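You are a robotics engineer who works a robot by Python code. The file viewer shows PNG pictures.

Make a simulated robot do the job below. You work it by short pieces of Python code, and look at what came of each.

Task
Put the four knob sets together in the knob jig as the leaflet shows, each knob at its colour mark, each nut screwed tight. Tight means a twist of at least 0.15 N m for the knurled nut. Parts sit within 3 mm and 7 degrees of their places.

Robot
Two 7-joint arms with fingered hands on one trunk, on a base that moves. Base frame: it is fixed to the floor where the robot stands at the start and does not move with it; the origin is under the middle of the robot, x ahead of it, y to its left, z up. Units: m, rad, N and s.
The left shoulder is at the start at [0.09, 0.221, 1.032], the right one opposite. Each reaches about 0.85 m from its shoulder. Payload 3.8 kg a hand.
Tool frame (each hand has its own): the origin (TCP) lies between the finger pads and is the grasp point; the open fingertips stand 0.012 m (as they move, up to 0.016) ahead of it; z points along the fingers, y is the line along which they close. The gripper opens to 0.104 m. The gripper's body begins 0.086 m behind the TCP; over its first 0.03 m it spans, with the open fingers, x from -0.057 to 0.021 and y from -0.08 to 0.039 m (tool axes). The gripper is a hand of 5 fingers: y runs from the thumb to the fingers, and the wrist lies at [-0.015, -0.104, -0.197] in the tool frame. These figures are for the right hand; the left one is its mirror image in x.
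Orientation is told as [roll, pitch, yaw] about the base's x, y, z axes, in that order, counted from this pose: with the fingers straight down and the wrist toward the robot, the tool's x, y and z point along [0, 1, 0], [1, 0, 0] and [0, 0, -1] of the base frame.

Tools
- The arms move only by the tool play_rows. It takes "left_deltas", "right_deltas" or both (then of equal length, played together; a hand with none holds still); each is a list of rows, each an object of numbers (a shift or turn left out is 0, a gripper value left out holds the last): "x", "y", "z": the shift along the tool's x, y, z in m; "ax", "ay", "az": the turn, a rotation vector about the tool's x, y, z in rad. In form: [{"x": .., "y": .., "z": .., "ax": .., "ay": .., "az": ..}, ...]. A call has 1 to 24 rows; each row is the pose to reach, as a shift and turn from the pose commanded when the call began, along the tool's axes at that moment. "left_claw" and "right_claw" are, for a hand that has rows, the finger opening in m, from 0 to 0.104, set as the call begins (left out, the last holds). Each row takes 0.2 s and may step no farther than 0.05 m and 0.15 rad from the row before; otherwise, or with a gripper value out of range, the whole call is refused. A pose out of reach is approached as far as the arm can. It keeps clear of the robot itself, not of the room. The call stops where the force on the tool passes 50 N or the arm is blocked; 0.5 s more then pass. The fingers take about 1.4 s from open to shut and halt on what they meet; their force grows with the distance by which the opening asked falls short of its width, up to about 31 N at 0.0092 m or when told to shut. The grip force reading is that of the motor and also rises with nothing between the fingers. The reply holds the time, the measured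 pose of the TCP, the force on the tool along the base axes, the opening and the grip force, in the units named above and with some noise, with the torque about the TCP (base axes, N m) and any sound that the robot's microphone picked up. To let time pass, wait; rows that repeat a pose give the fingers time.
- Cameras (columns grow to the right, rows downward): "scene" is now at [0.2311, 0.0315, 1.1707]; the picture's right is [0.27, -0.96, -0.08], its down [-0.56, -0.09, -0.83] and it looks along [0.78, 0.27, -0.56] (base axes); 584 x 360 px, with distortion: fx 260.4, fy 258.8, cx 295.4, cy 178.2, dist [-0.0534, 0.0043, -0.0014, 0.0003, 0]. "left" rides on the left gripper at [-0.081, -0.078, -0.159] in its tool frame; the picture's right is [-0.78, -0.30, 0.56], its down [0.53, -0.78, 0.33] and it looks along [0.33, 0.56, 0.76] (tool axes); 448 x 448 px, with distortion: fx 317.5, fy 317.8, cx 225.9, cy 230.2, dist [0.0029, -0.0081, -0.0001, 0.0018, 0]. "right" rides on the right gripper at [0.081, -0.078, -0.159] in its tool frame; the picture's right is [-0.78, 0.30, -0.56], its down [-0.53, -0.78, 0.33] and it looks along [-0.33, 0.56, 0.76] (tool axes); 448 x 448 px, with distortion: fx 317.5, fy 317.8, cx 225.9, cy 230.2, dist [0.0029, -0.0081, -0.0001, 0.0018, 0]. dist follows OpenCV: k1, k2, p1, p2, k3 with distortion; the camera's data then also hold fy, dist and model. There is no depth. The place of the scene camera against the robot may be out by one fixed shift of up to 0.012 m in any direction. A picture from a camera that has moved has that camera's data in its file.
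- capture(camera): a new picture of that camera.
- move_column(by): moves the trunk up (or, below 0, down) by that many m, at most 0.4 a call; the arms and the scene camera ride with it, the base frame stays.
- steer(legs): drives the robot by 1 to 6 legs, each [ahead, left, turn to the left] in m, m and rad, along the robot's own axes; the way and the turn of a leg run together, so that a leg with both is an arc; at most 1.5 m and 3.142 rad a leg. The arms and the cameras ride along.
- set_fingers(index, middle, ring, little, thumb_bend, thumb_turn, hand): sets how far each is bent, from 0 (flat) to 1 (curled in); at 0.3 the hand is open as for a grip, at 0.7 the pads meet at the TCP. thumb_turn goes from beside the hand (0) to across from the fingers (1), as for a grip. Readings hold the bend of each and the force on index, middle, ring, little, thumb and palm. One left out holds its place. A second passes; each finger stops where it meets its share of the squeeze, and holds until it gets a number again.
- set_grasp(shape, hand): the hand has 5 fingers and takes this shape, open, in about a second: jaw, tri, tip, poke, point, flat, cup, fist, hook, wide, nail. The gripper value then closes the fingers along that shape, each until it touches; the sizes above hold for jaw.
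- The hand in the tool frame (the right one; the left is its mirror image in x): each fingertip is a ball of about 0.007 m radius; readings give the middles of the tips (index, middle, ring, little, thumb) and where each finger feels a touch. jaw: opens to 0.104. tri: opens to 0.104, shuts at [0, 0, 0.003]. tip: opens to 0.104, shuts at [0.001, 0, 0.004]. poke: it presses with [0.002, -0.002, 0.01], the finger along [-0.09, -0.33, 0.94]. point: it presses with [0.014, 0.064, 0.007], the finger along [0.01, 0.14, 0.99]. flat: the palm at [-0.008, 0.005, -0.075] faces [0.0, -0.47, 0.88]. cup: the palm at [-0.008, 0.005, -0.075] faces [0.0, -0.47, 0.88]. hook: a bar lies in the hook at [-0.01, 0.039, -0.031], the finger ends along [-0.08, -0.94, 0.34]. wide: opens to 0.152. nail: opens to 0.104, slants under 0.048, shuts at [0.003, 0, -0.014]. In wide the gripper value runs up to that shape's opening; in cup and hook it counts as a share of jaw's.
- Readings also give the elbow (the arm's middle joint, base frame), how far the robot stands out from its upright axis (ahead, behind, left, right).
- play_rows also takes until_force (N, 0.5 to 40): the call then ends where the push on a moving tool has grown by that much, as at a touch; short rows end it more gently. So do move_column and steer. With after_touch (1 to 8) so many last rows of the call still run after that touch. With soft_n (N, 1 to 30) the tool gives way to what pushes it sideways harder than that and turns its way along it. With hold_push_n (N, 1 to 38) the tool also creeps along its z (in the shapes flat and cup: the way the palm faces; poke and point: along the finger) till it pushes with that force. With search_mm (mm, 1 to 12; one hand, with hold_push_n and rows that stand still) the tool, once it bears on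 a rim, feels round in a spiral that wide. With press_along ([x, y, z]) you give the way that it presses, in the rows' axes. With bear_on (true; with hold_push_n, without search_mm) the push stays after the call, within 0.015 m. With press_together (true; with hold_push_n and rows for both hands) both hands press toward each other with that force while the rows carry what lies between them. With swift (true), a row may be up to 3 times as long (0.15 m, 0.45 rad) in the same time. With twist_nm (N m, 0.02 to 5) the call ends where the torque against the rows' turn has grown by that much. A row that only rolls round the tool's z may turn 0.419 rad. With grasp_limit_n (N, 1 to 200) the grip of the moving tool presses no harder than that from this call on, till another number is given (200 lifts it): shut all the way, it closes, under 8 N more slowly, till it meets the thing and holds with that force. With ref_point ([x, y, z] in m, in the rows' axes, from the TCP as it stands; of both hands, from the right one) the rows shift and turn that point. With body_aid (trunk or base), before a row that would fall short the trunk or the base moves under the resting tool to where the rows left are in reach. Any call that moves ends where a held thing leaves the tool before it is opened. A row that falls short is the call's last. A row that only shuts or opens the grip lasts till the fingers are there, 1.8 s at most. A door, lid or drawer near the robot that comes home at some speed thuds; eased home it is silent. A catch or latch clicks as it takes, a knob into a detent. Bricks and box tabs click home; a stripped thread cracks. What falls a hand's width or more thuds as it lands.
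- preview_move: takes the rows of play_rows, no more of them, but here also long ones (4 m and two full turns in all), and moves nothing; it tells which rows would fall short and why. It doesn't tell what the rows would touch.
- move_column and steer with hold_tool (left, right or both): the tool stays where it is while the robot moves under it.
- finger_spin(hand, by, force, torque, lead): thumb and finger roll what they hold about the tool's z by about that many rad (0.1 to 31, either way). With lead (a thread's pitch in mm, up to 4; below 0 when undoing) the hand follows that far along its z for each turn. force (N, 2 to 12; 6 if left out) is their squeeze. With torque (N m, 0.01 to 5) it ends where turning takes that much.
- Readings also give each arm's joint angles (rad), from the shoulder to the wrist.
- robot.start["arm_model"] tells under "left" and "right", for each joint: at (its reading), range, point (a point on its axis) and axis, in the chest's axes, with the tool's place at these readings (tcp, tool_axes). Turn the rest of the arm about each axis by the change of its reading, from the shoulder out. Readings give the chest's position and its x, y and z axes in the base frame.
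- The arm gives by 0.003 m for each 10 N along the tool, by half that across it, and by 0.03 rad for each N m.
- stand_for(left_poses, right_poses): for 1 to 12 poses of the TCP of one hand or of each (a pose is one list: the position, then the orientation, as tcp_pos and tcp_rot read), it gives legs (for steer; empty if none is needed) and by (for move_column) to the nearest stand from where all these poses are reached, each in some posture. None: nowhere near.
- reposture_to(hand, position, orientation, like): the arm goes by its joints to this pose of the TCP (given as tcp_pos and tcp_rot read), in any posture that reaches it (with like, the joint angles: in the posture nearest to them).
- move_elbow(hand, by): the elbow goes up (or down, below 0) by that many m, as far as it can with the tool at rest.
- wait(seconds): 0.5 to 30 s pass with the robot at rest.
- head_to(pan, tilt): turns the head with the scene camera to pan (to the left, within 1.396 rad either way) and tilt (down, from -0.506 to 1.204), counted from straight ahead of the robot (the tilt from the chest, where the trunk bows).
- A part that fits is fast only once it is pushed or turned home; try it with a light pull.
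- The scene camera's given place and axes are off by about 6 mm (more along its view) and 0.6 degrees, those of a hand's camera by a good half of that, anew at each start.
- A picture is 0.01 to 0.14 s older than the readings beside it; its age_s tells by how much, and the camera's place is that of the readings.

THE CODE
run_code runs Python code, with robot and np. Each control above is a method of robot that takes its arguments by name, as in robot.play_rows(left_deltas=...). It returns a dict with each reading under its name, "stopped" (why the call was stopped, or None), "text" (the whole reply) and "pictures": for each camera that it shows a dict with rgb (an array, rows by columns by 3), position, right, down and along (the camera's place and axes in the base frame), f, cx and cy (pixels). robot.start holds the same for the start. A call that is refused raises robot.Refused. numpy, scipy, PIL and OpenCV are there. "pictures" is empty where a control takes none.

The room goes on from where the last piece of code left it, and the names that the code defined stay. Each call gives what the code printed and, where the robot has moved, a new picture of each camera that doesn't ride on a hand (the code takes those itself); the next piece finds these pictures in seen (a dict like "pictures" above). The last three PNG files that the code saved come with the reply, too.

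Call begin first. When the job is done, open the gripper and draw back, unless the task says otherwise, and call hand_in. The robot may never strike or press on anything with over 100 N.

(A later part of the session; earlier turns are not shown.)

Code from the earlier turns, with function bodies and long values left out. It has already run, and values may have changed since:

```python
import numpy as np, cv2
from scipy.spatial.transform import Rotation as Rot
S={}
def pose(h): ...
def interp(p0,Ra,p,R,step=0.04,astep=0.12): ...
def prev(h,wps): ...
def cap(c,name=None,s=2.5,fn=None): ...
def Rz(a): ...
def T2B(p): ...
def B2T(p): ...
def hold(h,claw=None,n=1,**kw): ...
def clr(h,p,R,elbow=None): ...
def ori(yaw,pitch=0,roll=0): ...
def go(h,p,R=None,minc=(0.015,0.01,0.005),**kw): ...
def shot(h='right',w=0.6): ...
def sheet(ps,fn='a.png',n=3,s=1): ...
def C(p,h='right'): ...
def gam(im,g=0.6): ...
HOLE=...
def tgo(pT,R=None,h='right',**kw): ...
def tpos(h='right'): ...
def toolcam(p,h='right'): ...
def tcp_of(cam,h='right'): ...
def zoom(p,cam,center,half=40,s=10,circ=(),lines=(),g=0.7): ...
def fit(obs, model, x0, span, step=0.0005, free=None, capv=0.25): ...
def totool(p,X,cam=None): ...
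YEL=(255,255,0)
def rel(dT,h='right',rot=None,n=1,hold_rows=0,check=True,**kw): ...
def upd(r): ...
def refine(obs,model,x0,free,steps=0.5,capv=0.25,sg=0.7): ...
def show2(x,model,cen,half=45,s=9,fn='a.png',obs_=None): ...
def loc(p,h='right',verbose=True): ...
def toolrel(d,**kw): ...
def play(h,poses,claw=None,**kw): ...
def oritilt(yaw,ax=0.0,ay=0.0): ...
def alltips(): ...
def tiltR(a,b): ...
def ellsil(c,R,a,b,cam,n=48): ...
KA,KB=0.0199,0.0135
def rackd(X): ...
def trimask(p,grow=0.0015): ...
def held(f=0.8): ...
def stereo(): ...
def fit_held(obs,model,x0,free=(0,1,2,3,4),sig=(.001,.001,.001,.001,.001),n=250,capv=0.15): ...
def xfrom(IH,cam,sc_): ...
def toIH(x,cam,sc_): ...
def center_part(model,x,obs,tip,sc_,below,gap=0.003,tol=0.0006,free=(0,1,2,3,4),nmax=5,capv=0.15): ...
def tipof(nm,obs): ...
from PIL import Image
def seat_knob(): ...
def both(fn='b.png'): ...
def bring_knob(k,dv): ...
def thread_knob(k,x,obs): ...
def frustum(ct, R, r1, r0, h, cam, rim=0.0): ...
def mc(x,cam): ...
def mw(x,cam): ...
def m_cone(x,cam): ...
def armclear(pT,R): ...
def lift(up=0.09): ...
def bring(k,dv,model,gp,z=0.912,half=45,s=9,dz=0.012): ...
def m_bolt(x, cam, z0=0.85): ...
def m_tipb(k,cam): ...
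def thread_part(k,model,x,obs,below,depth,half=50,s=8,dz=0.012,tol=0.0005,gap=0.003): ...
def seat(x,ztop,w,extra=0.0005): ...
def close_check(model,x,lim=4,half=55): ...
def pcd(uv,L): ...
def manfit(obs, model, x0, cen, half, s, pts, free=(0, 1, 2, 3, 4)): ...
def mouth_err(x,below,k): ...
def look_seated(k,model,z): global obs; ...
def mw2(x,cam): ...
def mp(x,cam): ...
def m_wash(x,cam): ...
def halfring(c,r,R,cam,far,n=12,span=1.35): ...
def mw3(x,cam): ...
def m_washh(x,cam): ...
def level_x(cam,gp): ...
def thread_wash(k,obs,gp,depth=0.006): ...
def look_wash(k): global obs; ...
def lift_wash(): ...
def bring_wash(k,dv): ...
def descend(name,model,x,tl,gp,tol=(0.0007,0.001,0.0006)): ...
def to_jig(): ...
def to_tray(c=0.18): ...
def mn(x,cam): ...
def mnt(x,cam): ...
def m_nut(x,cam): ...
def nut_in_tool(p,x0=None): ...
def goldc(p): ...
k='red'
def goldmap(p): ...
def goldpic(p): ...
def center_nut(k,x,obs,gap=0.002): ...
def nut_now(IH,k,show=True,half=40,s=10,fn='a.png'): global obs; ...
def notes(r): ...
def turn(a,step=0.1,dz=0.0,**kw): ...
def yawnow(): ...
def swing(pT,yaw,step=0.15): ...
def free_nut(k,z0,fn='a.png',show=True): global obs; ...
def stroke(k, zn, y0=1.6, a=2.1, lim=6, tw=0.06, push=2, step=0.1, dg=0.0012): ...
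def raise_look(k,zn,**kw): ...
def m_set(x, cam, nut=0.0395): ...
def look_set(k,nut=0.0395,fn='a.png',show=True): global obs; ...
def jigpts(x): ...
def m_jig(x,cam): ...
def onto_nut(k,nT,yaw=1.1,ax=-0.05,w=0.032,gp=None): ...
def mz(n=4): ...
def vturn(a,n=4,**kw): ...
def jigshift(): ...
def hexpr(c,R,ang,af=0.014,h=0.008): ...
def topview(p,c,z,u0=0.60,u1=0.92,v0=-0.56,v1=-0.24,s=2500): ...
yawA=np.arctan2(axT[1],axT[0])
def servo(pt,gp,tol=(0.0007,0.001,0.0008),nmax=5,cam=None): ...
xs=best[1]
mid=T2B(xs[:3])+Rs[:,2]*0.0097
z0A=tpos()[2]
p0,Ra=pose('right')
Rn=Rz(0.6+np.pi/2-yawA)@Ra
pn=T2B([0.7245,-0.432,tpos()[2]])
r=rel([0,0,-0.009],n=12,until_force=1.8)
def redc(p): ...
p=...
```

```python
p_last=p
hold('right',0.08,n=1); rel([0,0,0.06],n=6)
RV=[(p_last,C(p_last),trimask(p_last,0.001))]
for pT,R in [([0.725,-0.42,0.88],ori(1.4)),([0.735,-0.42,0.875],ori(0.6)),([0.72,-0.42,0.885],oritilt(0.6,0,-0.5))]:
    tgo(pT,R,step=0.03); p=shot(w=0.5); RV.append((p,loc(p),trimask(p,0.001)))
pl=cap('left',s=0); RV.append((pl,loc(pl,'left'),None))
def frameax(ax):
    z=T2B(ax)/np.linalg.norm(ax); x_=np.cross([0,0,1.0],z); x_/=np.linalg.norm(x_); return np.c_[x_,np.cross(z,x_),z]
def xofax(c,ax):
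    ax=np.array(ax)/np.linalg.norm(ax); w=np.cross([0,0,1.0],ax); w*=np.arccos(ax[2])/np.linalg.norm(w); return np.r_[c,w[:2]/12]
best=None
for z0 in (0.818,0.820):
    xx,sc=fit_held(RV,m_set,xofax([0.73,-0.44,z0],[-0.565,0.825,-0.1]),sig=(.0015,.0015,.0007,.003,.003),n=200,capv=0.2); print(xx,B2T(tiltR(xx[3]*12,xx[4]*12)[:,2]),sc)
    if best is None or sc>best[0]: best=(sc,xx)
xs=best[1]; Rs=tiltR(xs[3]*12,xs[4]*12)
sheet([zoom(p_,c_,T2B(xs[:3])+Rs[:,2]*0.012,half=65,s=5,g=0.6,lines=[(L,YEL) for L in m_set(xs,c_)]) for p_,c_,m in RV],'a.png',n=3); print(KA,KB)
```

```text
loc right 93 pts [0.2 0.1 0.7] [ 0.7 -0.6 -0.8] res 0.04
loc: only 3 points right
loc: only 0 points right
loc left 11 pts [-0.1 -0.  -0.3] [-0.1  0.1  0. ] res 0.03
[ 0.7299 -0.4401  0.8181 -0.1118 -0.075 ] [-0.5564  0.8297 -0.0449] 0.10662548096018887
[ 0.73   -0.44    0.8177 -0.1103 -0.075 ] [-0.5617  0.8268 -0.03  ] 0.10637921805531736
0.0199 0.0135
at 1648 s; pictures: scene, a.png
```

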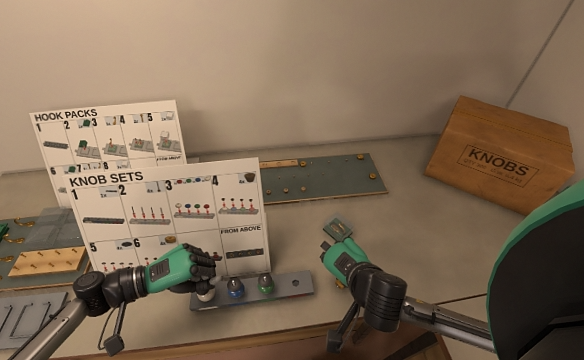

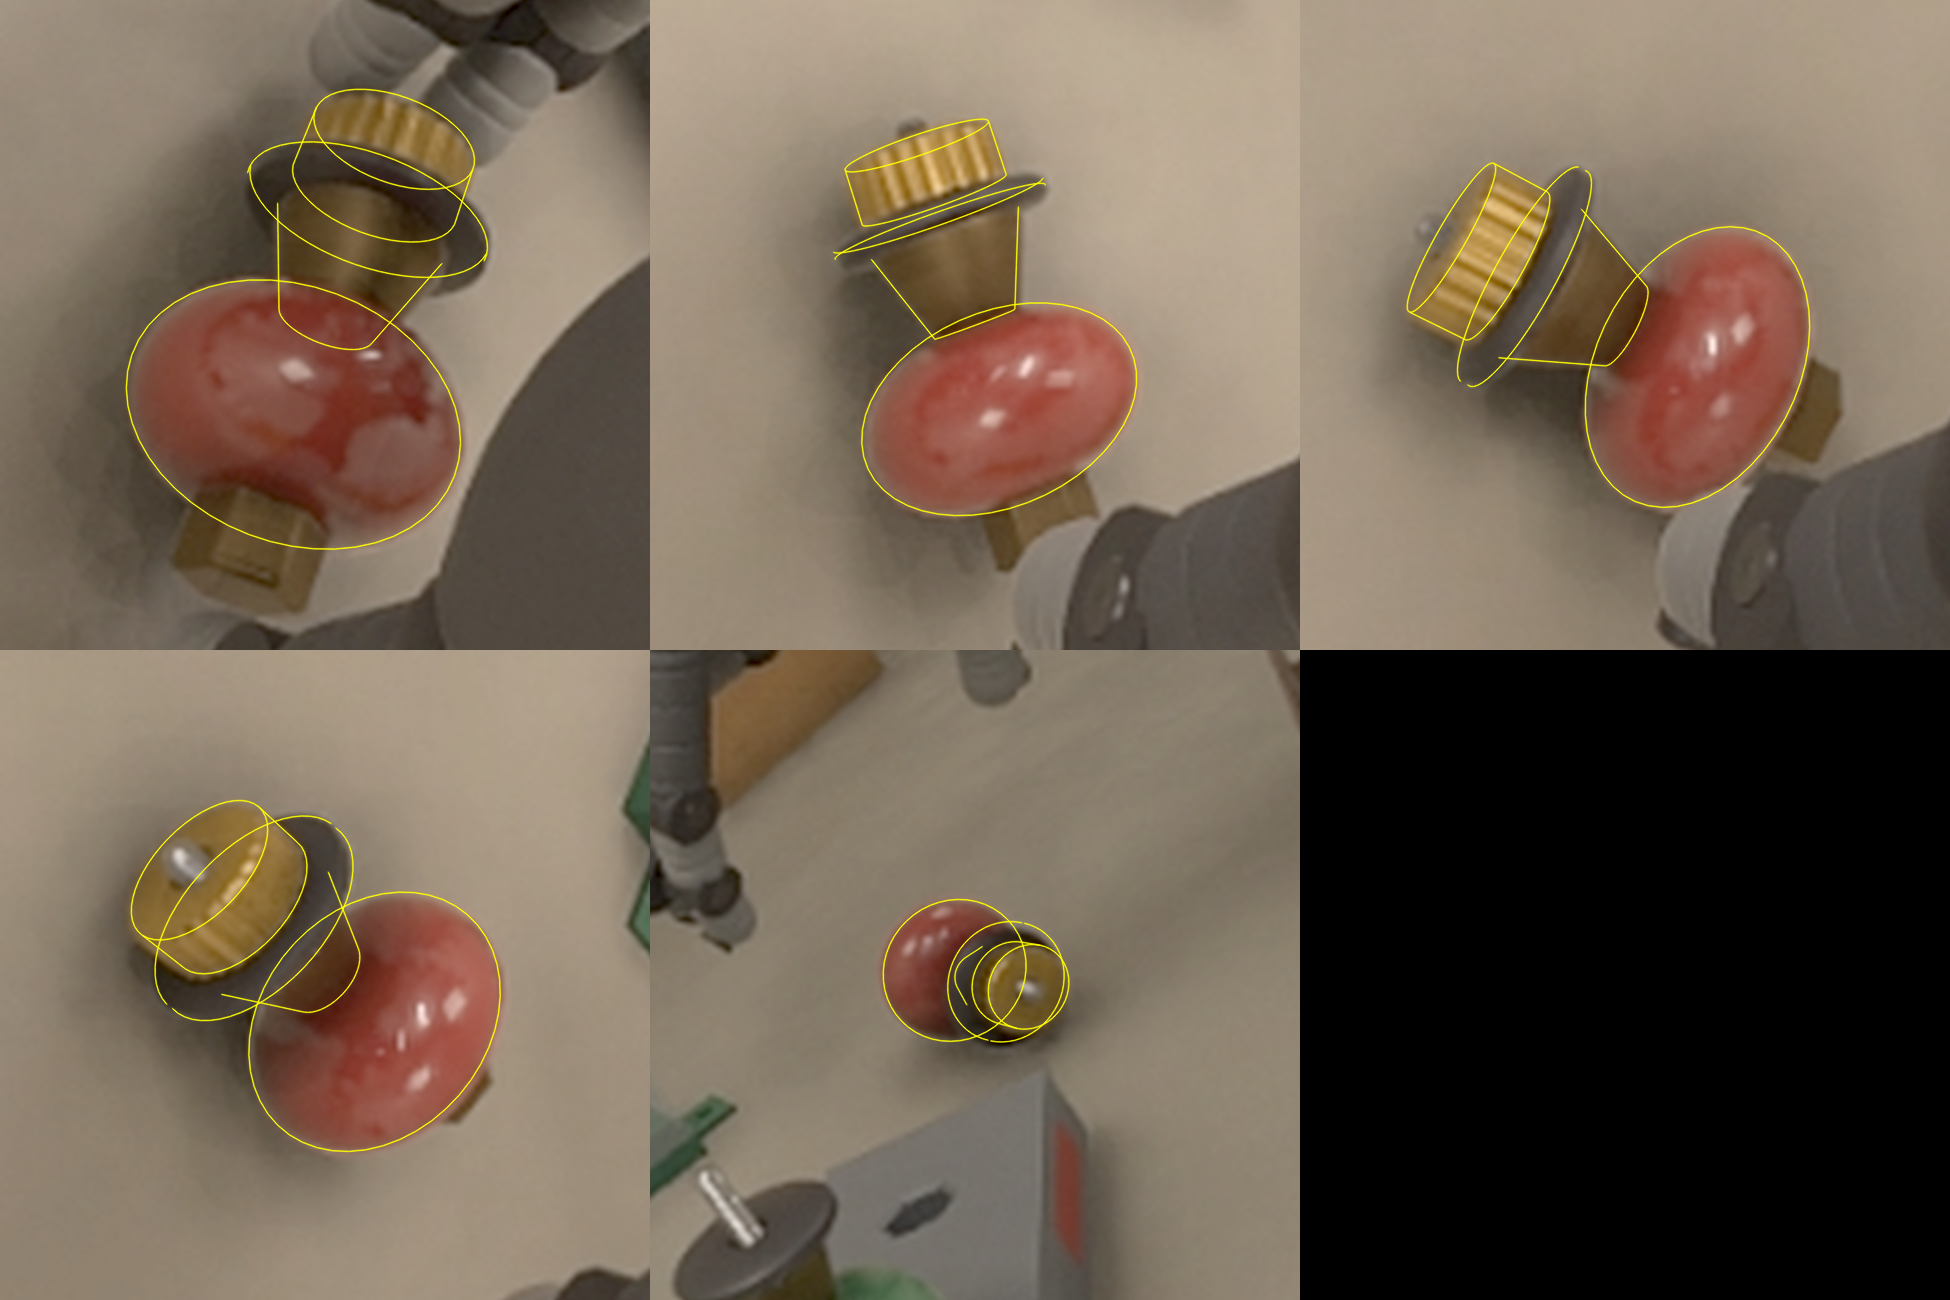

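```python
axT=B2T(Rs[:,2]); psi=np.arctan2(-axT[0],axT[1]); RB=oritilt(psi,0,-0.95); xs[2]=0.8185; kc=T2B(xs[:3]); GB=np.array([-0.0002,-0.0005,0.0036]); print(psi)
hold('right',0.054,grasp_limit_n=200)
go('right',kc+[0,0,0.06]-RB@GB,RB,step=0.02); print(S['right_joint angles'],S['right_elbow'])
def see_set(x,span=0.002):
    p=shot(w=0.5); c=C(p); md=lambda y,cc:[ellsil(T2B(y[:3]),tiltR(y[3]*12,y[4]*12),KA,KB,cc)]
    y,sc=fit([(p,c,trimask(p))],m_set,x,span,capv=0.2); tl=totool(p,T2B(y[:3])); print(np.round(y[:3],4),round(sc,3),'in tool',np.round(tl*1000,1)); return p,c,y,tl
p,c,y,tl=see_set(xs)
r=toolrel(tl-GB-RB.T@np.array([0,0,-0.025]),n=8,until_force=2.5); p,c,y,tl=see_set(y)
pl=cap('left',s=0); obs=[(p,c,trimask(p,0.001)),(pl,loc(pl,'left',verbose=False),None)]; alltips()
show2(y,m_set,kc+[0,0,0.01],half=88,s=5)
```

```text
0.5907020050797263
[-0.574, 0.553, -0.508, 2.072, -1.035, -1.152, 0.508] [0.5158, -0.5222, 1.1248]
[ 0.7289 -0.4396  0.8185] 0.119 in tool [48.5 -0.9 39.1]
[ 0.7265 -0.4382  0.8185] 0.112 in tool [21.  -0.8 15.3]
   no touch tips [0.0087, 0.0341, 0.004] [-0.0096, 0.0335, 0.004] [0.0001, -0.0343, 0.0025]
at 1653 s; pictures: scene, a.png
```

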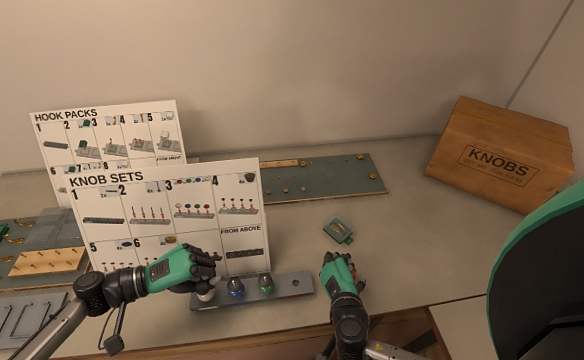

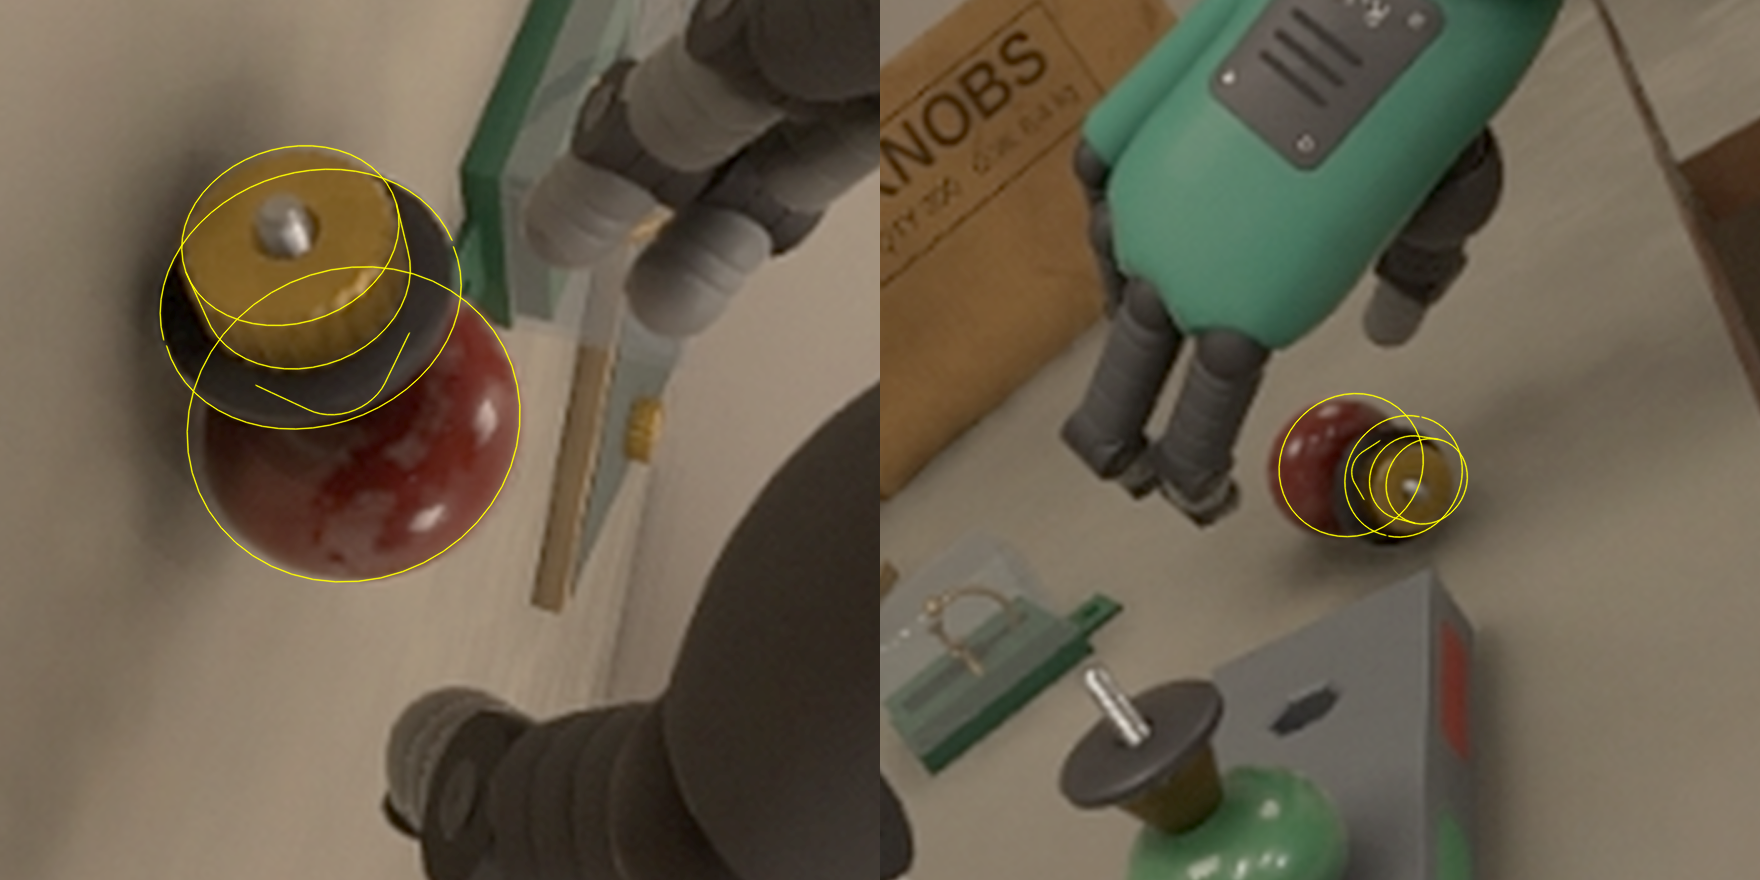

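```python
def servoC(pt,gp,tol=(0.0008,0.001,0.0008),nmax=4):
    for i in range(nmax+1):
        p=shot(w=0.5); e=totool(p,pt)-gp
        if (np.abs(e)<tol).all() or i==nmax: break
        big=np.linalg.norm(e)>0.003; r=toolrel(e*(1 if big else 0.7),n=max(2,int(np.linalg.norm(e)/0.003)),until_force=2.5)
        if r['stopped']: raise Exception('touch')
    print('servo residual mm',np.round(e*1000,1),i); return p,C(p)
p,c=servoC(kc+[0,0,0.012],GB,tol=(0.001,0.001,0.001),nmax=1)
p,c=servoC(kc,GB)
pl=cap('left',s=0); obs=[(p,c,trimask(p,0.001)),(pl,loc(pl,'left',verbose=False),None)]; alltips(); print(S['right_mean force'])
show2(xs,m_set,kc+[0,0,0.005],half=88,s=5)
```

```text
servo residual mm [ 1.1 -0.9  0.4] 1
servo residual mm [ 0.4 -0.5  0.2] 2
   no touch tips [0.0087, 0.0341, 0.004] [-0.0096, 0.0335, 0.004] [0.0001, -0.0343, 0.0025]
[0.12, -0.04, 0.23]
at 1659 s; pictures: scene, a.png
```

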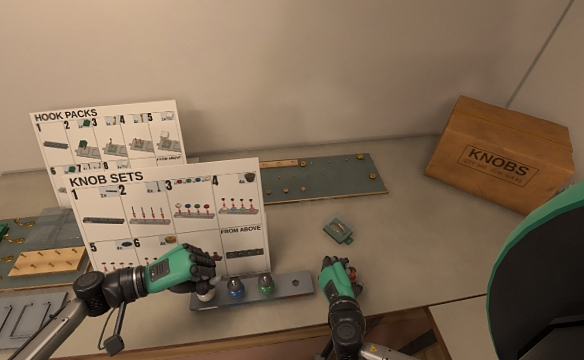

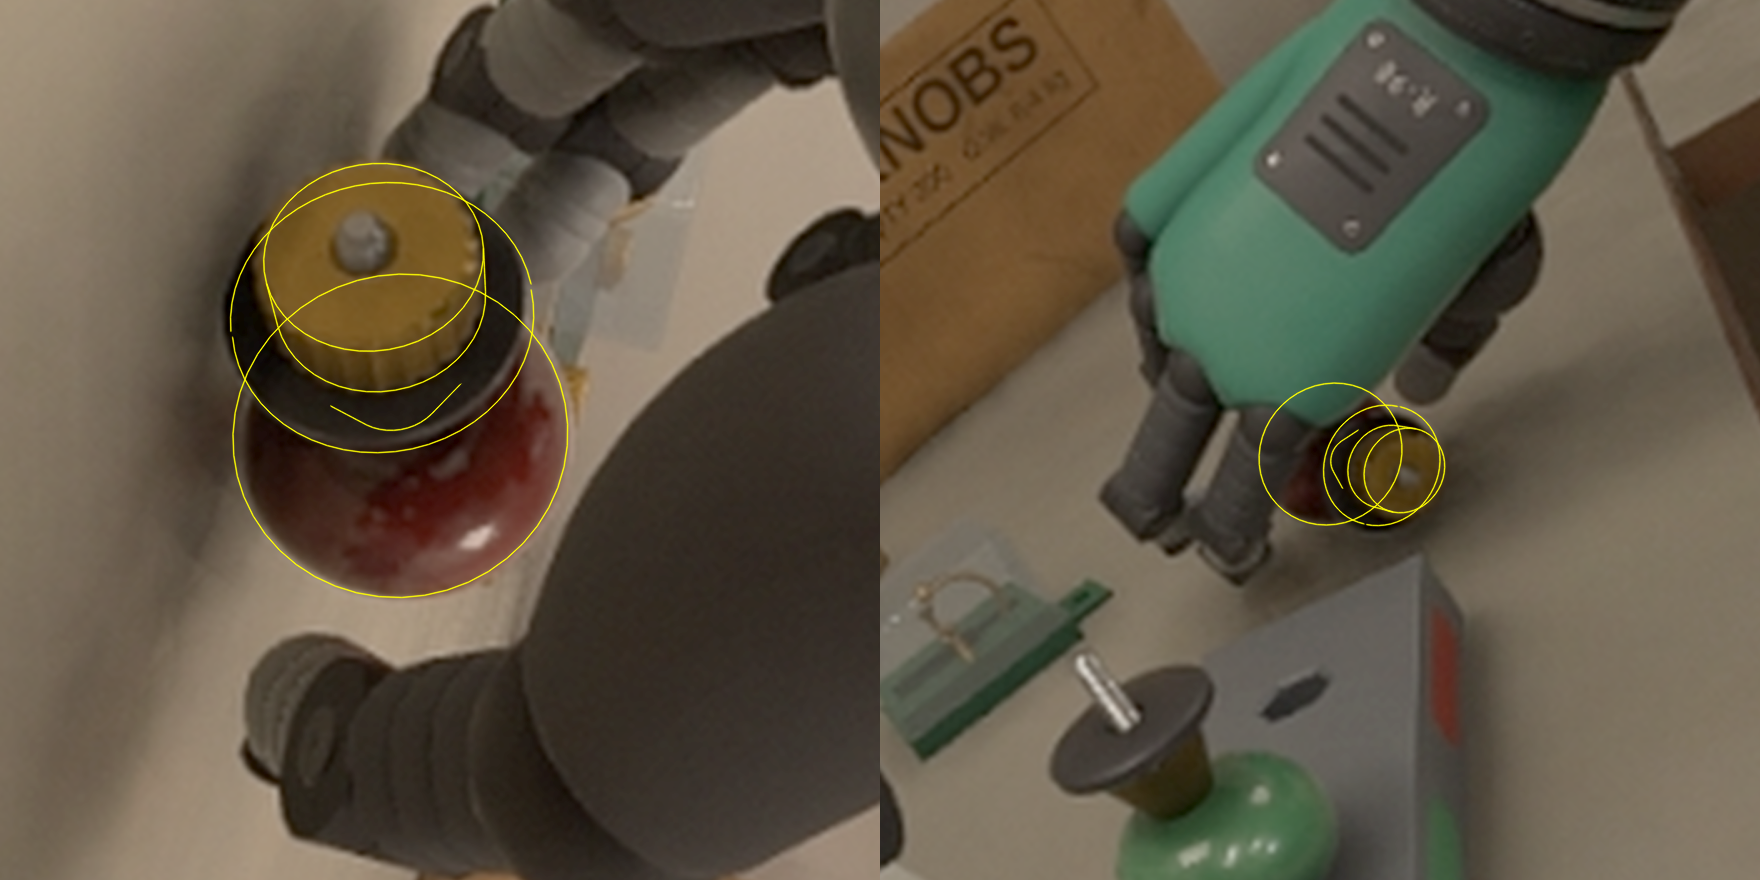

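```python
hold('right',0.036,n=2,grasp_limit_n=7); hold('right',0.0265,n=3,grasp_limit_n=7.5); print(S['right_finger forces'],S['right_width'],S['right_force']); alltips()
for i in range(3): upd(robot.wait(seconds=1)); print(S['right_finger forces'],S['right_width'],S['right_mean force']); alltips()
p=shot(w=0.5); c=C(p); pl=cap('left',s=0); obs=[(p,c,trimask(p,0.001)),(pl,loc(pl,'left',verbose=False),None)]
show2(xs,m_set,kc+[0,0,0.005],half=88,s=5)
```

```text
[4.2, 2.7, 0.1, 0.1, 6.9, 0.0] 0.0313 [0.1, 0.0, -0.6]
   right_touch: [[0.0068, 0.0177, 0.0031], [-0.0064, 0.0179, 0.001], -, -, [0.0003, -0.0191, 0.0031]] tips [0.0077, 0.0229, 0.0045] [-0.0092, 0.0218, 0.0047] [0.0003, -0.0235, 0.0024]
[3.7, 2.5, 0.0, 0.0, 6.6, 0.1] 0.031 [0.03, -0.13, 0.22]
   right_touch: [[0.0076, 0.0186, 0.0039], [-0.0056, 0.0175, 0.0018], -, -, [0.0003, -0.0183, 0.0028]] tips [0.0091, 0.0241, 0.0031] [-0.0084, 0.0236, 0.004] [0.0003, -0.0235, 0.0024]
[3.7, 2.6, 0.0, 0.1, 6.6, 0.1] 0.031 [0.4, -0.17, 0.57]
   right_touch: [[0.0077, 0.0185, 0.0025], [-0.0055, 0.0178, 0.002], -, -, [0.0, -0.0196, 0.0028]] tips [0.0091, 0.0241, 0.0031] [-0.0084, 0.0236, 0.004] [0.0003, -0.0235, 0.0024]
[3.7, 2.7, 0.1, 0.1, 6.6, 0.0] 0.031 [0.06, -0.07, 0.61]
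   right_touch: [[0.0084, 0.0181, 0.0025], [-0.0056, 0.0185, 0.0022], -, -, [0.0001, -0.0181, 0.0027]] tips [0.0091, 0.0241, 0.0031] [-0.0084, 0.0236, 0.004] [0.0003, -0.0235, 0.0024]
at 1665 s; pictures: scene, a.png
```

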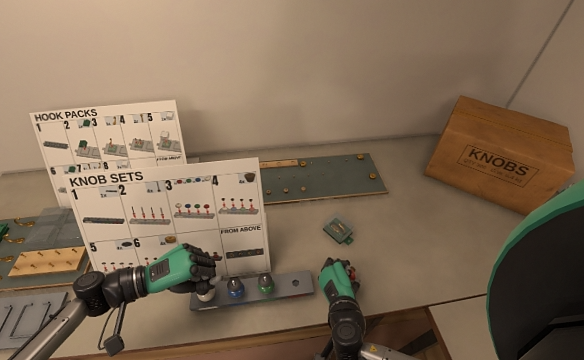

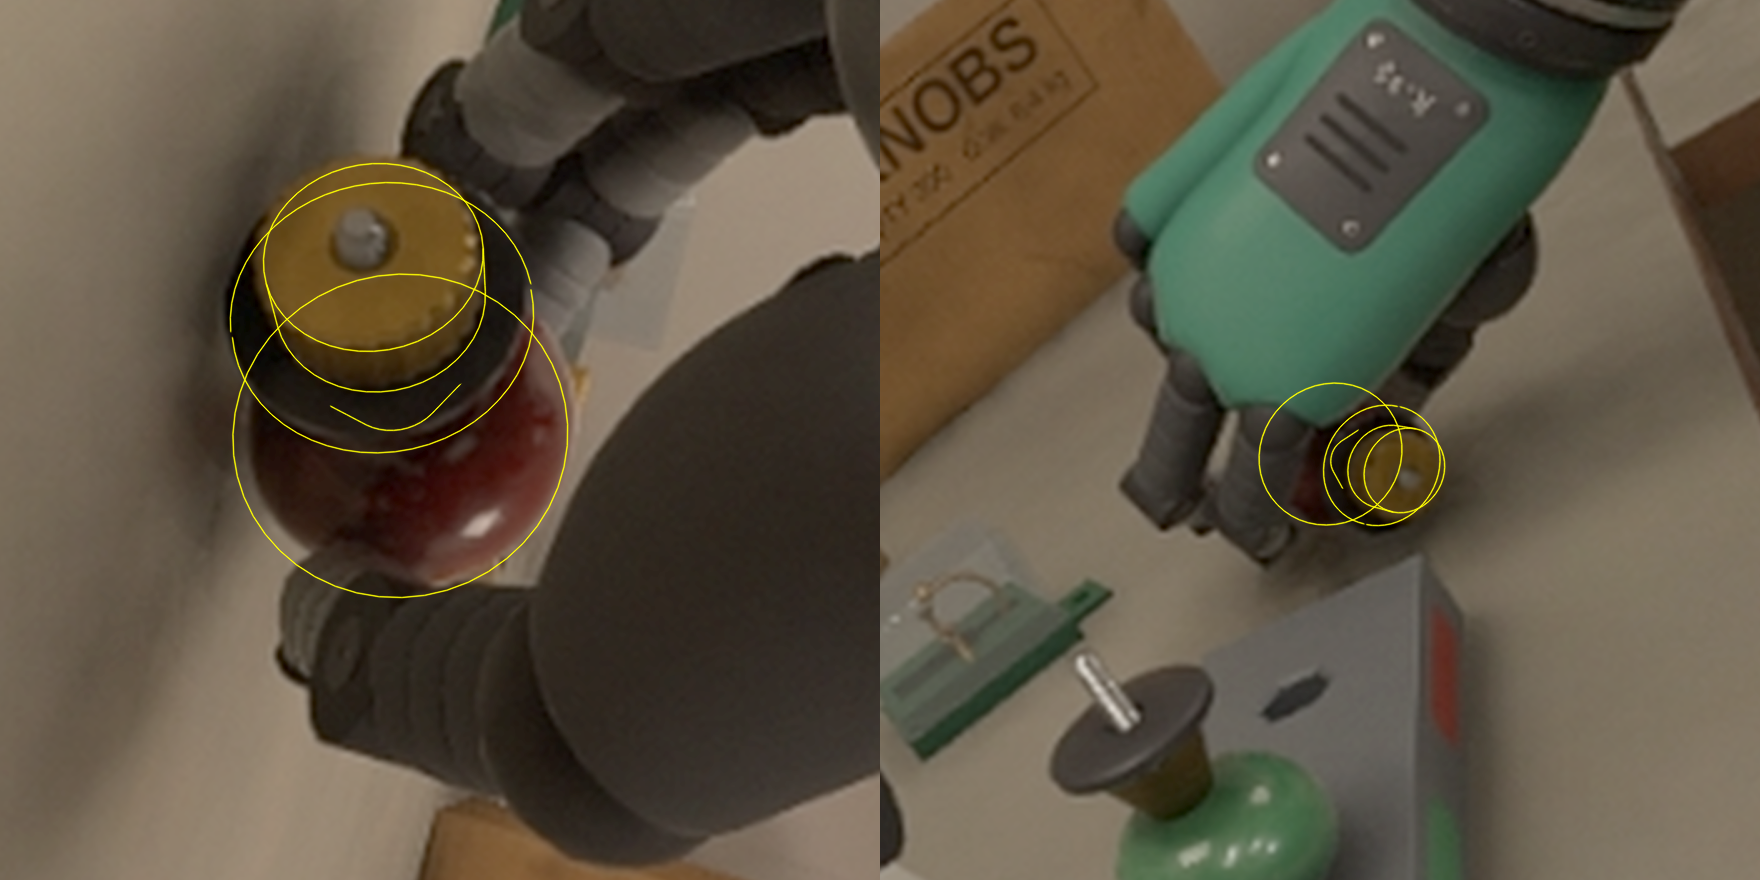

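```python
hold('right',0.0265,n=3,grasp_limit_n=11); print(S['right_finger forces'],S['right_width']); alltips()
pa=shot(w=0.5)
rel([0,0,0.007],n=5); held(); pb=shot(w=0.5); print(S['right_finger forces'],S['right_mean force']); alltips()
upd(robot.wait(seconds=3)); pc_=shot(w=0.5); print(S['right_finger forces'],S['right_mean force'],S['right_moment']); alltips()
tc=toolcam(pa); sheet([zoom(q,tc,np.array([0.008,0,-0.008]),half=64,s=5) for q in (pa,pb,pc_)],'a.png',n=3)
```

```text
[5.5, 4.0, 0.0, 0.0, 9.8, 0.0] 0.0312
   right_touch: [[0.0076, 0.018, 0.0023], [-0.0059, 0.0182, 0.0014], -, -, [-0.0003, -0.0176, 0.0035]] tips [0.0091, 0.0241, 0.0031] [-0.0089, 0.0214, 0.0039] [0.0003, -0.0235, 0.0024]
[6.0, 3.7, 0.1, 0.1, 9.1, 0.0] [-0.21, 0.03, -1.17]
   right_touch: [[0.0085, 0.019, 0.0028], [-0.0059, 0.0179, 0.0015], -, -, [0.0006, -0.0175, 0.0027]] tips [0.0091, 0.0241, 0.0031] [-0.0087, 0.0223, 0.0036] [0.0, -0.0241, 0.0019]
[6.2, 3.7, 0.0, 0.0, 9.4, 0.1] [0.2, 0.46, -1.36] [-0.02, -0.02, -0.01]
   right_touch: [[0.0077, 0.0192, 0.0033], [-0.0052, 0.0183, 0.0022], -, -, [0.0017, -0.0177, 0.0031]] tips [0.0091, 0.0241, 0.0031] [-0.0087, 0.0223, 0.0036] [0.0, -0.0229, 0.0026]
at 1671 s; pictures: scene, a.png
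```

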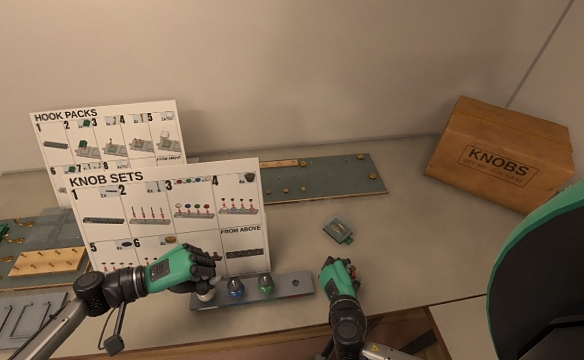

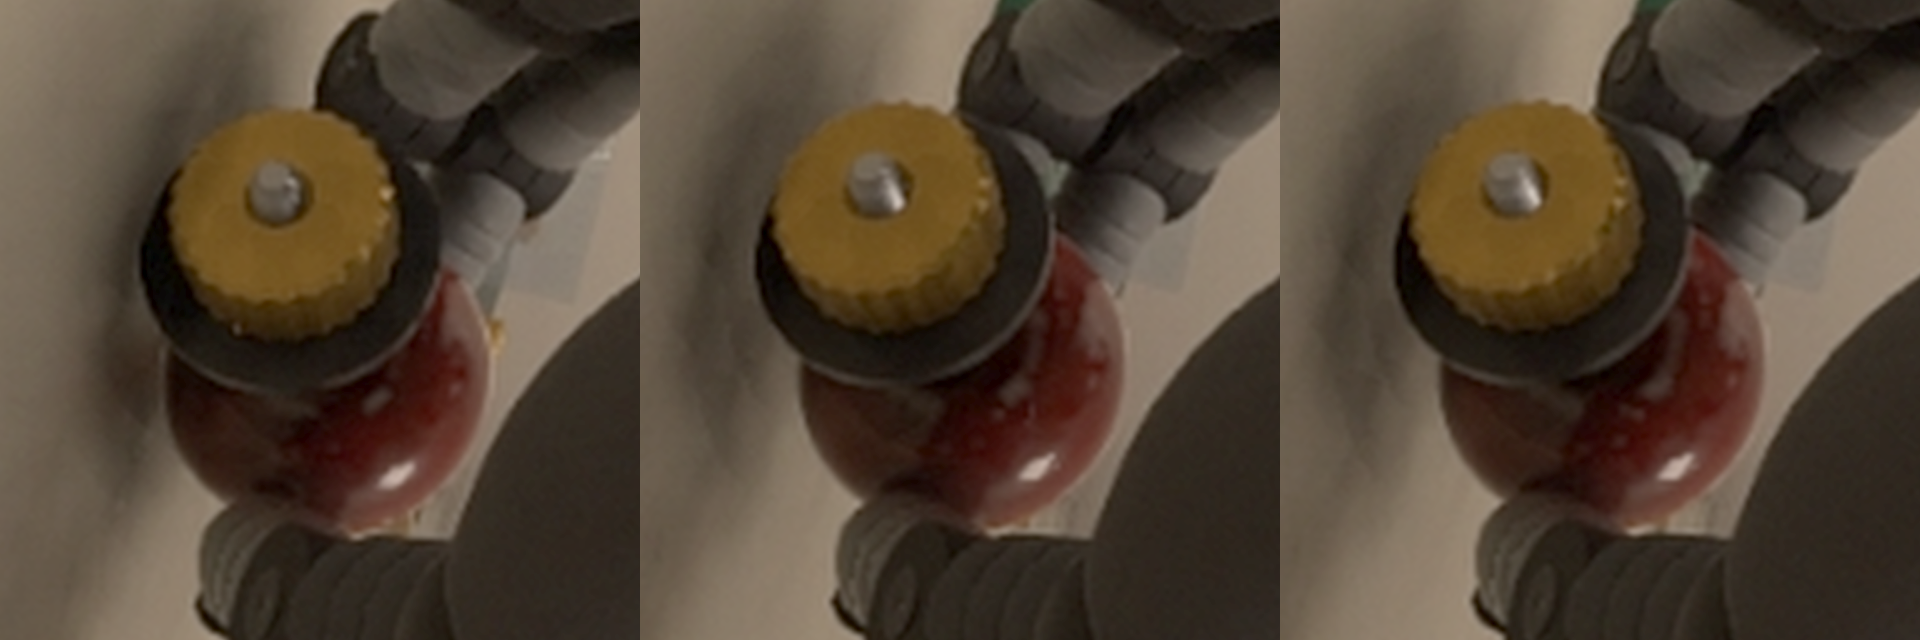

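```python
p0,Ra=pose('right'); kw_=p0+Ra@GB; Rn=oritilt(psi,0,0.72); kn=kw_.copy(); kn[2]=0.838
ps_=interp(kw_,Ra,kn,Rn,step=0.01,astep=0.07); ps_=[(np.r_[q[:2],max(q[2],min(0.838,kw_[2]+0.002*(i+1)))]-R_@GB,R_) for i,(q,R_) in enumerate(ps_)]
print(len(ps_),prev('right',[ps_[7],ps_[15],ps_[-1]])[:40], [clr('right',*q) for q in ps_[::6]+[ps_[-1]]])
r=play('right',ps_); held(); print(S['right_finger forces'],S['right_joint angles'],S['right_elbow']); alltips()
obs=stereo(); t,R=tcp_of(obs[0][1])
xs,sc=fit_held(obs,m_set,np.r_[B2T(t+R@GB),0,0],sig=(.001,.001,.001,.006,.006),n=400,capv=0.2); print(xs,xs[3:]*12,sc,toIH(xs,obs[0][1],12))
show2(xs,m_set,T2B(xs[:3])+[0,0,0.01],half=72,s=6)
```

```text
24 every row is in reach
right fingertips a [(0.126, np.float64(0.5), np.float64(0.017)), (0.142, np.float64(0.483), np.float64(0.027)), (0.159, np.float64(0.466), np.float64(0.028)), (0.17, np.float64(0.452), np.float64(0.028)), (0.177, np.float64(0.436), np.float64(0.028))]
[6.7, 3.7, 0.0, 0.0, 9.0, 0.0] [-0.464, 0.962, -0.168, 1.559, 2.154, -0.721, -0.833] [0.6207, -0.5749, 1.1838]
   right_touch: [[0.0078, 0.0194, 0.0037], [-0.0055, 0.0176, 0.0028], -, -, [0.0014, -0.0179, 0.0039]] tips [0.0091, 0.0241, 0.0031] [-0.0095, 0.0218, 0.0039] [0.0, -0.0229, 0.0026]
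[ 0.7318 -0.4397  0.8388 -0.0061 -0.0081] [-0.0735 -0.0968] 0.10101310638072714 (array([-0.0005,  0.0008,  0.0033]), array([ 0.7358, -0.0447, -0.6757]))
at 1678 s; pictures: scene, a.png
```

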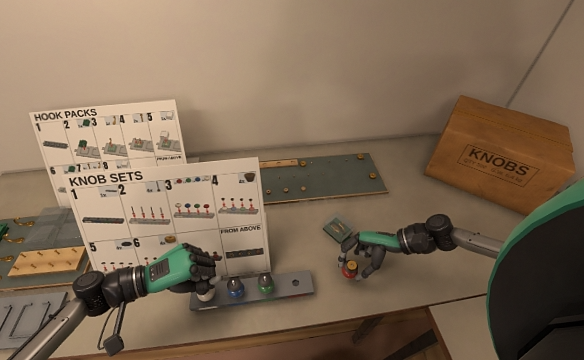

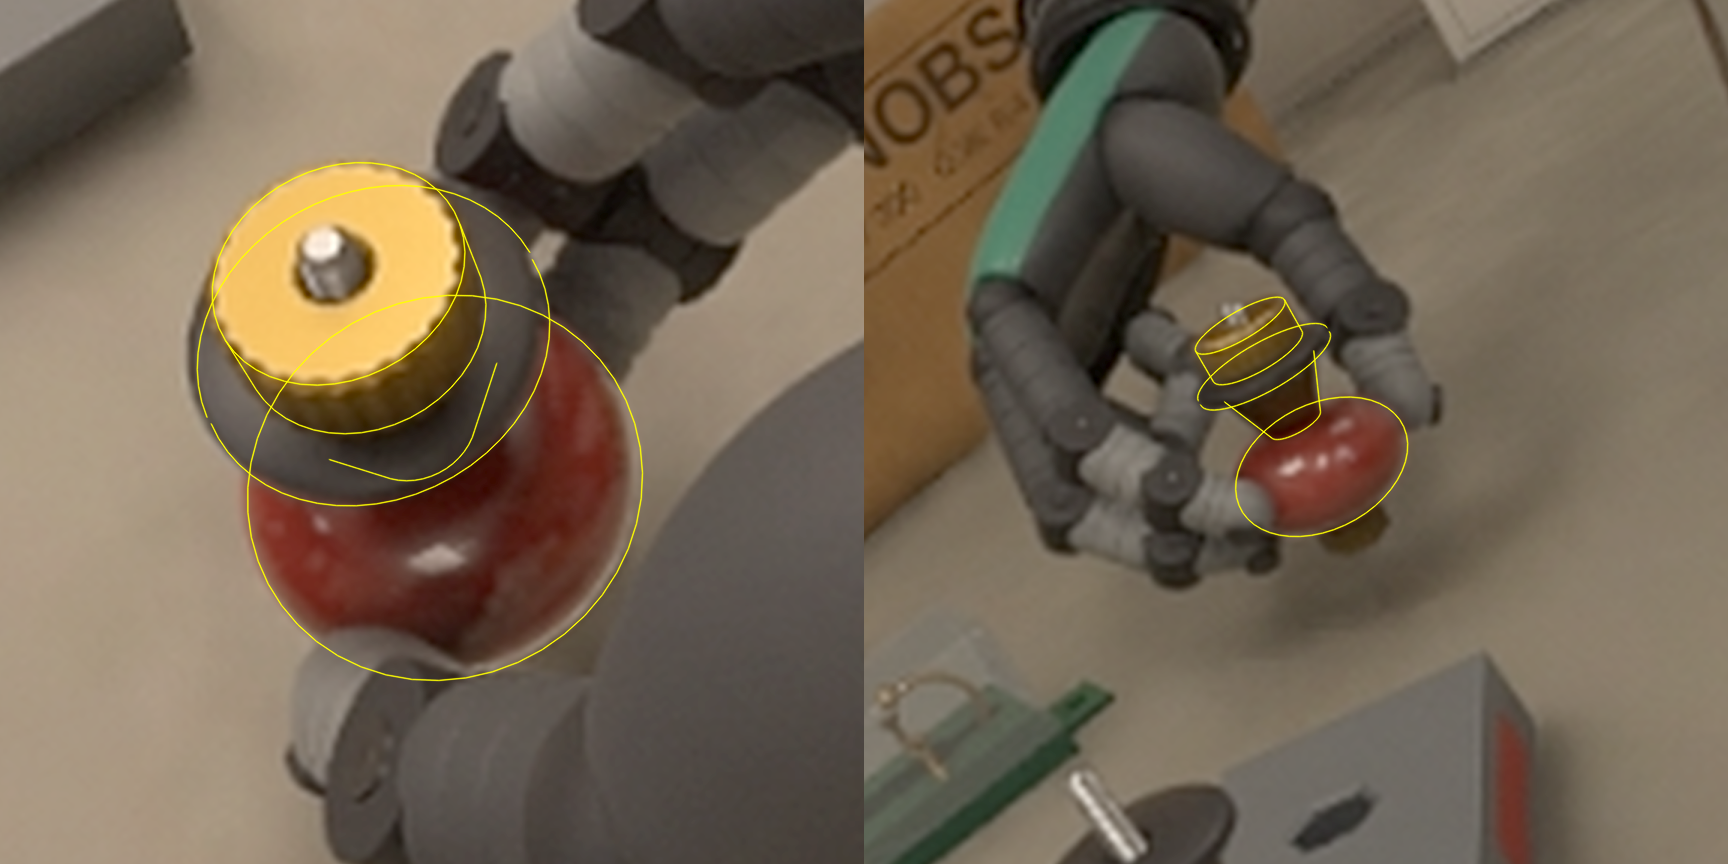

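```python
def move_set(xs,cam,kT,dyaw=0.0,gain=1.0,step=0.01,**kw):
    t,R=tcp_of(cam); D=Rz(dyaw)@Rot.from_rotvec(T2B([-xs[3]*12*gain,-xs[4]*12*gain,0])).as_matrix()
    tn=T2B(kT)+D@(t-T2B(xs[:3])); p0,Ra=pose('right')
    ps_=interp(p0,Ra,p0+tn-t,D@Ra,step=step,astep=0.06); tx=prev('right',[ps_[-1]])
    if not tx.startswith('every'): raise Exception(tx)
    return play('right',ps_,**kw)
IHs=toIH(xs,obs[0][1],12)
move_set(xs,obs[0][1],np.r_[xs[:2],0.87]); held()
p=shot(w=0.5); c=loc(p,verbose=False); xs=xfrom(IHs,c,12)
move_set(xs,c,np.r_[HOLE[k][0],HOLE[k][1]-0.01,0.895],gain=0); held(); print(S['right_joint angles'],S['right_finger forces'])
obs=stereo(); xs,sc=fit_held(obs,m_set,xfrom(IHs,obs[0][1],12),sig=(.0007,.0007,.0007,.002,.002),n=200,capv=0.2); print(xs,xs[3:]*12,sc,toIH(xs,obs[0][1],12))
print(B2T(obs[1][1]['position']))
show2(xs,m_set,T2B(xs[:3])+[0,0,0.01],half=60,s=7)
Image.fromarray(zoom(obs[1][0],obs[1][1],T2B(xs[:3])-[0,0,0.016],half=20,s=22,g=0.5)).save('b.png')
```

```text
[-0.229, 1.028, -0.456, 1.81, 1.95, -0.532, -0.349] [6.5, 3.7, 0.0, 0.1, 9.0, 0.0]
[ 0.728  -0.3147  0.8963  0.0031 -0.0017] [ 0.0371 -0.0201] 0.11006324971393586 (array([0.0003, 0.0019, 0.0035]), array([ 0.721 , -0.0819, -0.688 ]))
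[ 0.6105 -0.0015  0.9701]
at 1683 s; pictures: scene, a.png, b.png
```

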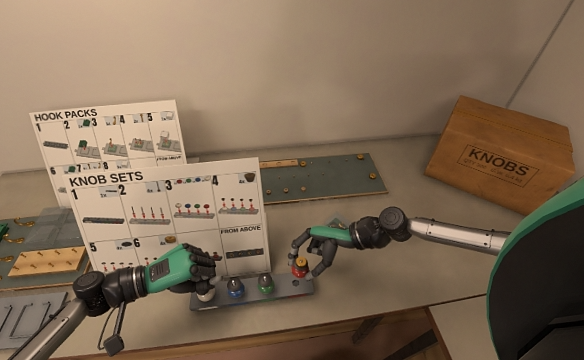

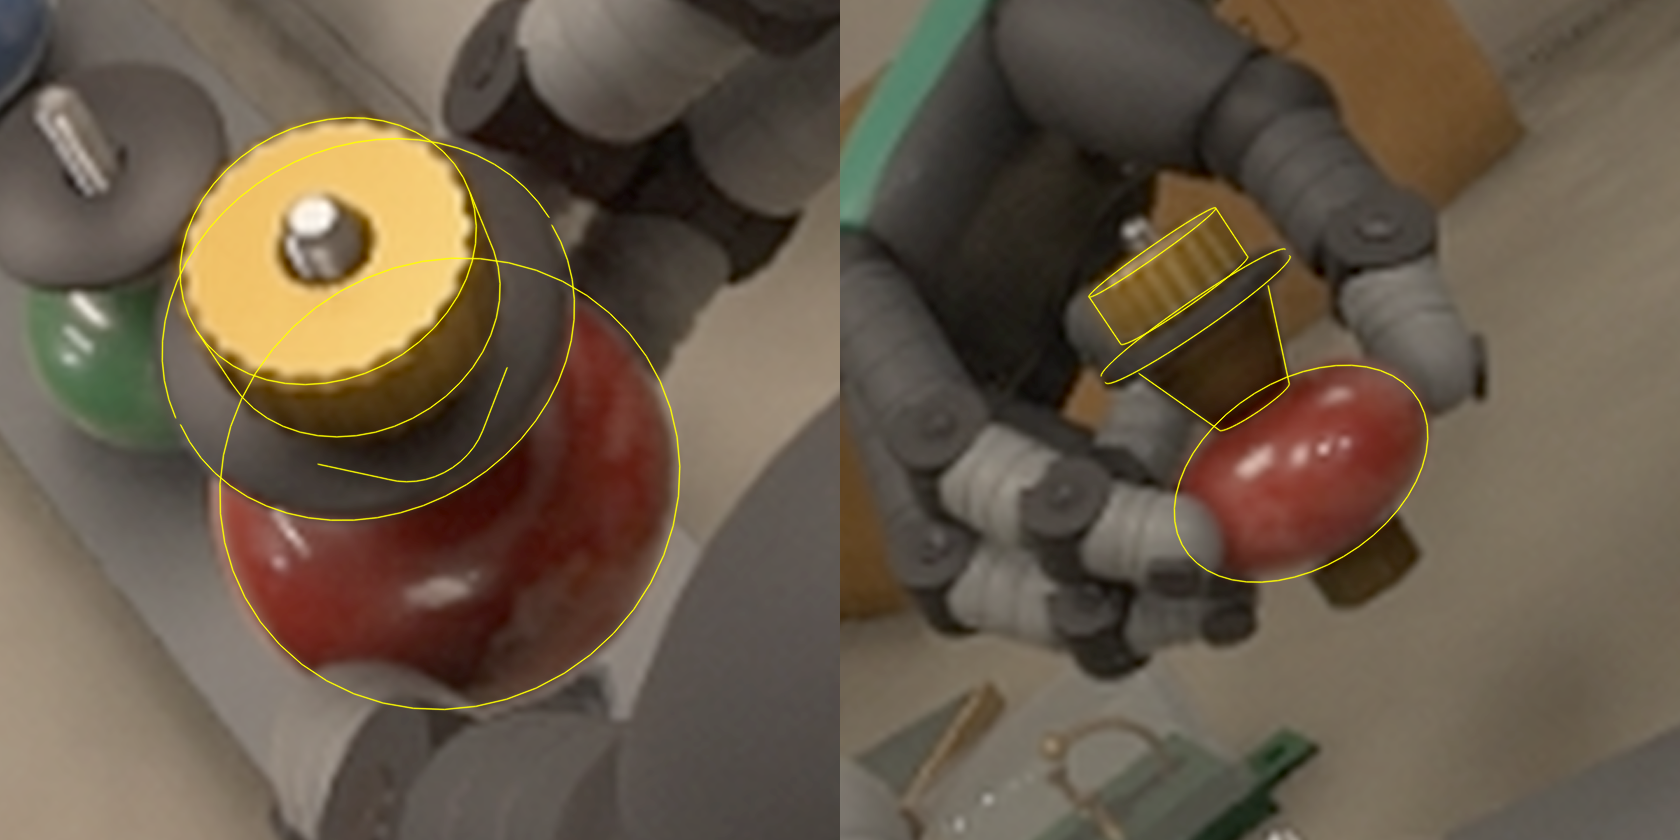

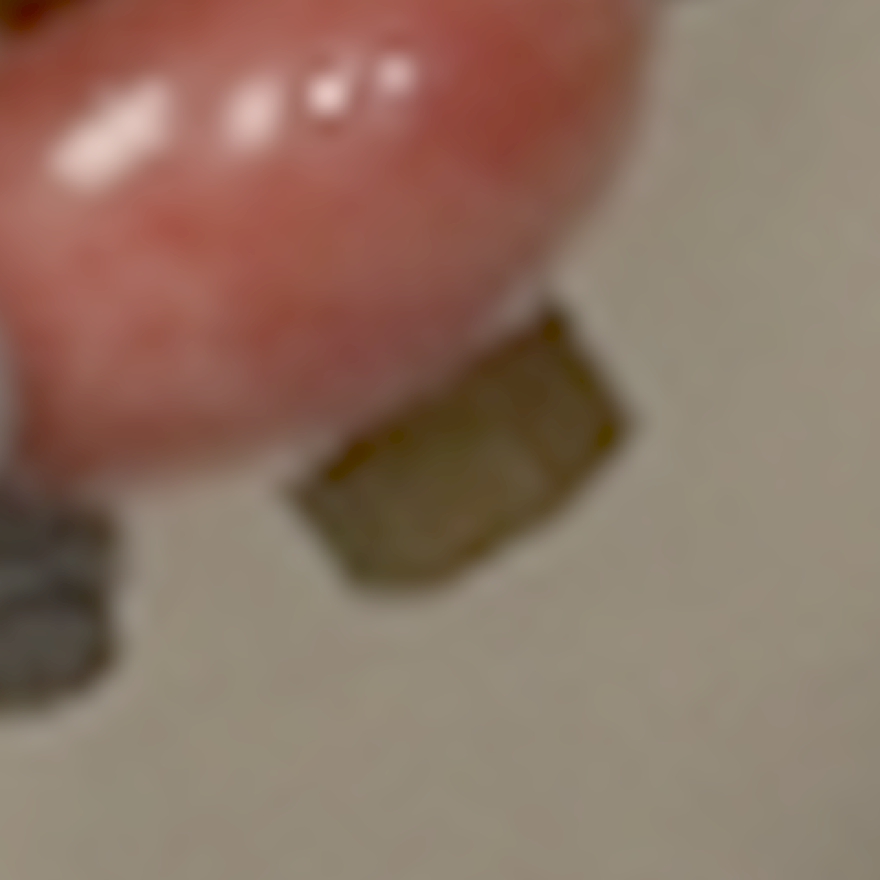

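```python
def m_head(y,cam):
    # y: bottom centre, tilt/12, angle*0.008
    c=T2B(y[:3]); R=tiltR(y[3]*12,y[4]*12); a=y[5]/0.008+np.arange(7)*np.pi/3; r=0.014/np.sqrt(3); B=c+np.c_[r*np.cos(a),r*np.sin(a),0*a]@R.T; z=R[:,2]
    vis=[((cam['position']-(B[i]+B[i+1])/2)@((B[i]+B[i+1])/2-c))>0 for i in range(6)]; out=[]
    for i in range(6):
        if vis[i]: out.append(np.linspace(B[i],B[i+1],6))
        if vis[i] or vis[i-1]: out.append(np.linspace(B[i],B[i]+z*0.0058,6))
    return out
Rs=tiltR(xs[3]*12,xs[4]*12); hb=B2T(T2B(xs[:3])-Rs[:,2]*0.021)
pls=[cap('left',s=0) for i in range(4)]; plm=dict(obs[1][0]); plm={kk:v for kk,v in plm.items() if not isinstance(kk,tuple) and not str(kk).startswith('_')}; plm['rgb']=np.mean([q['rgb'] for q in pls],0).astype(np.uint8)
ol=[(plm,obs[1][1],None)]
for a in np.arange(0,60,5):
    y,sc=refine(ol,m_head,np.r_[hb,xs[3:],np.radians(a)*0.008],[0,2],capv=0.15,sg=0.6); print(a,round(sc,4),np.round((y[:3]-hb)*1000,1))
y,sc=refine(ol,m_head,np.r_[hb,xs[3:],np.radians(11)*0.008],[0,2,5],capv=0.15,sg=0.6); print(np.degrees(y[5]/0.008),sc,np.round((y[:3]-hb)*1000,1))
cen=T2B(xs[:3])-[0,0,0.016]
sheet([zoom(plm,ol[0][1],cen,half=16,s=28,g=0.45),zoom(plm,ol[0][1],cen,half=16,s=28,g=0.45,lines=[(L,YEL) for L in m_head(y,ol[0][1])])],'b.png',n=2)
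```

```text
0 0.1285 [-0.4  0.   0.8]
5 0.1291 [-0.4  0.   0.7]
10 0.1273 [-0.2  0.   0.6]
15 0.1225 [-0.4  0.   0.5]
20 0.118 [-0.5  0.   0.3]
25 0.1158 [-0.9  0.   0.4]
30 0.1219 [-1.9  0.   1.2]
35 0.1273 [-1.8  0.   0.9]
40 0.1291 [-1.5  0.   0.8]
45 0.1291 [-1.1  0.   0.8]
50 0.124 [-0.7  0.   1.2]
55 0.1287 [-0.5  0.   1. ]
6.046124724573382 0.12916395475888684 [-0.4  0.   0.7]
at 1683 s; pictures: b.png
```

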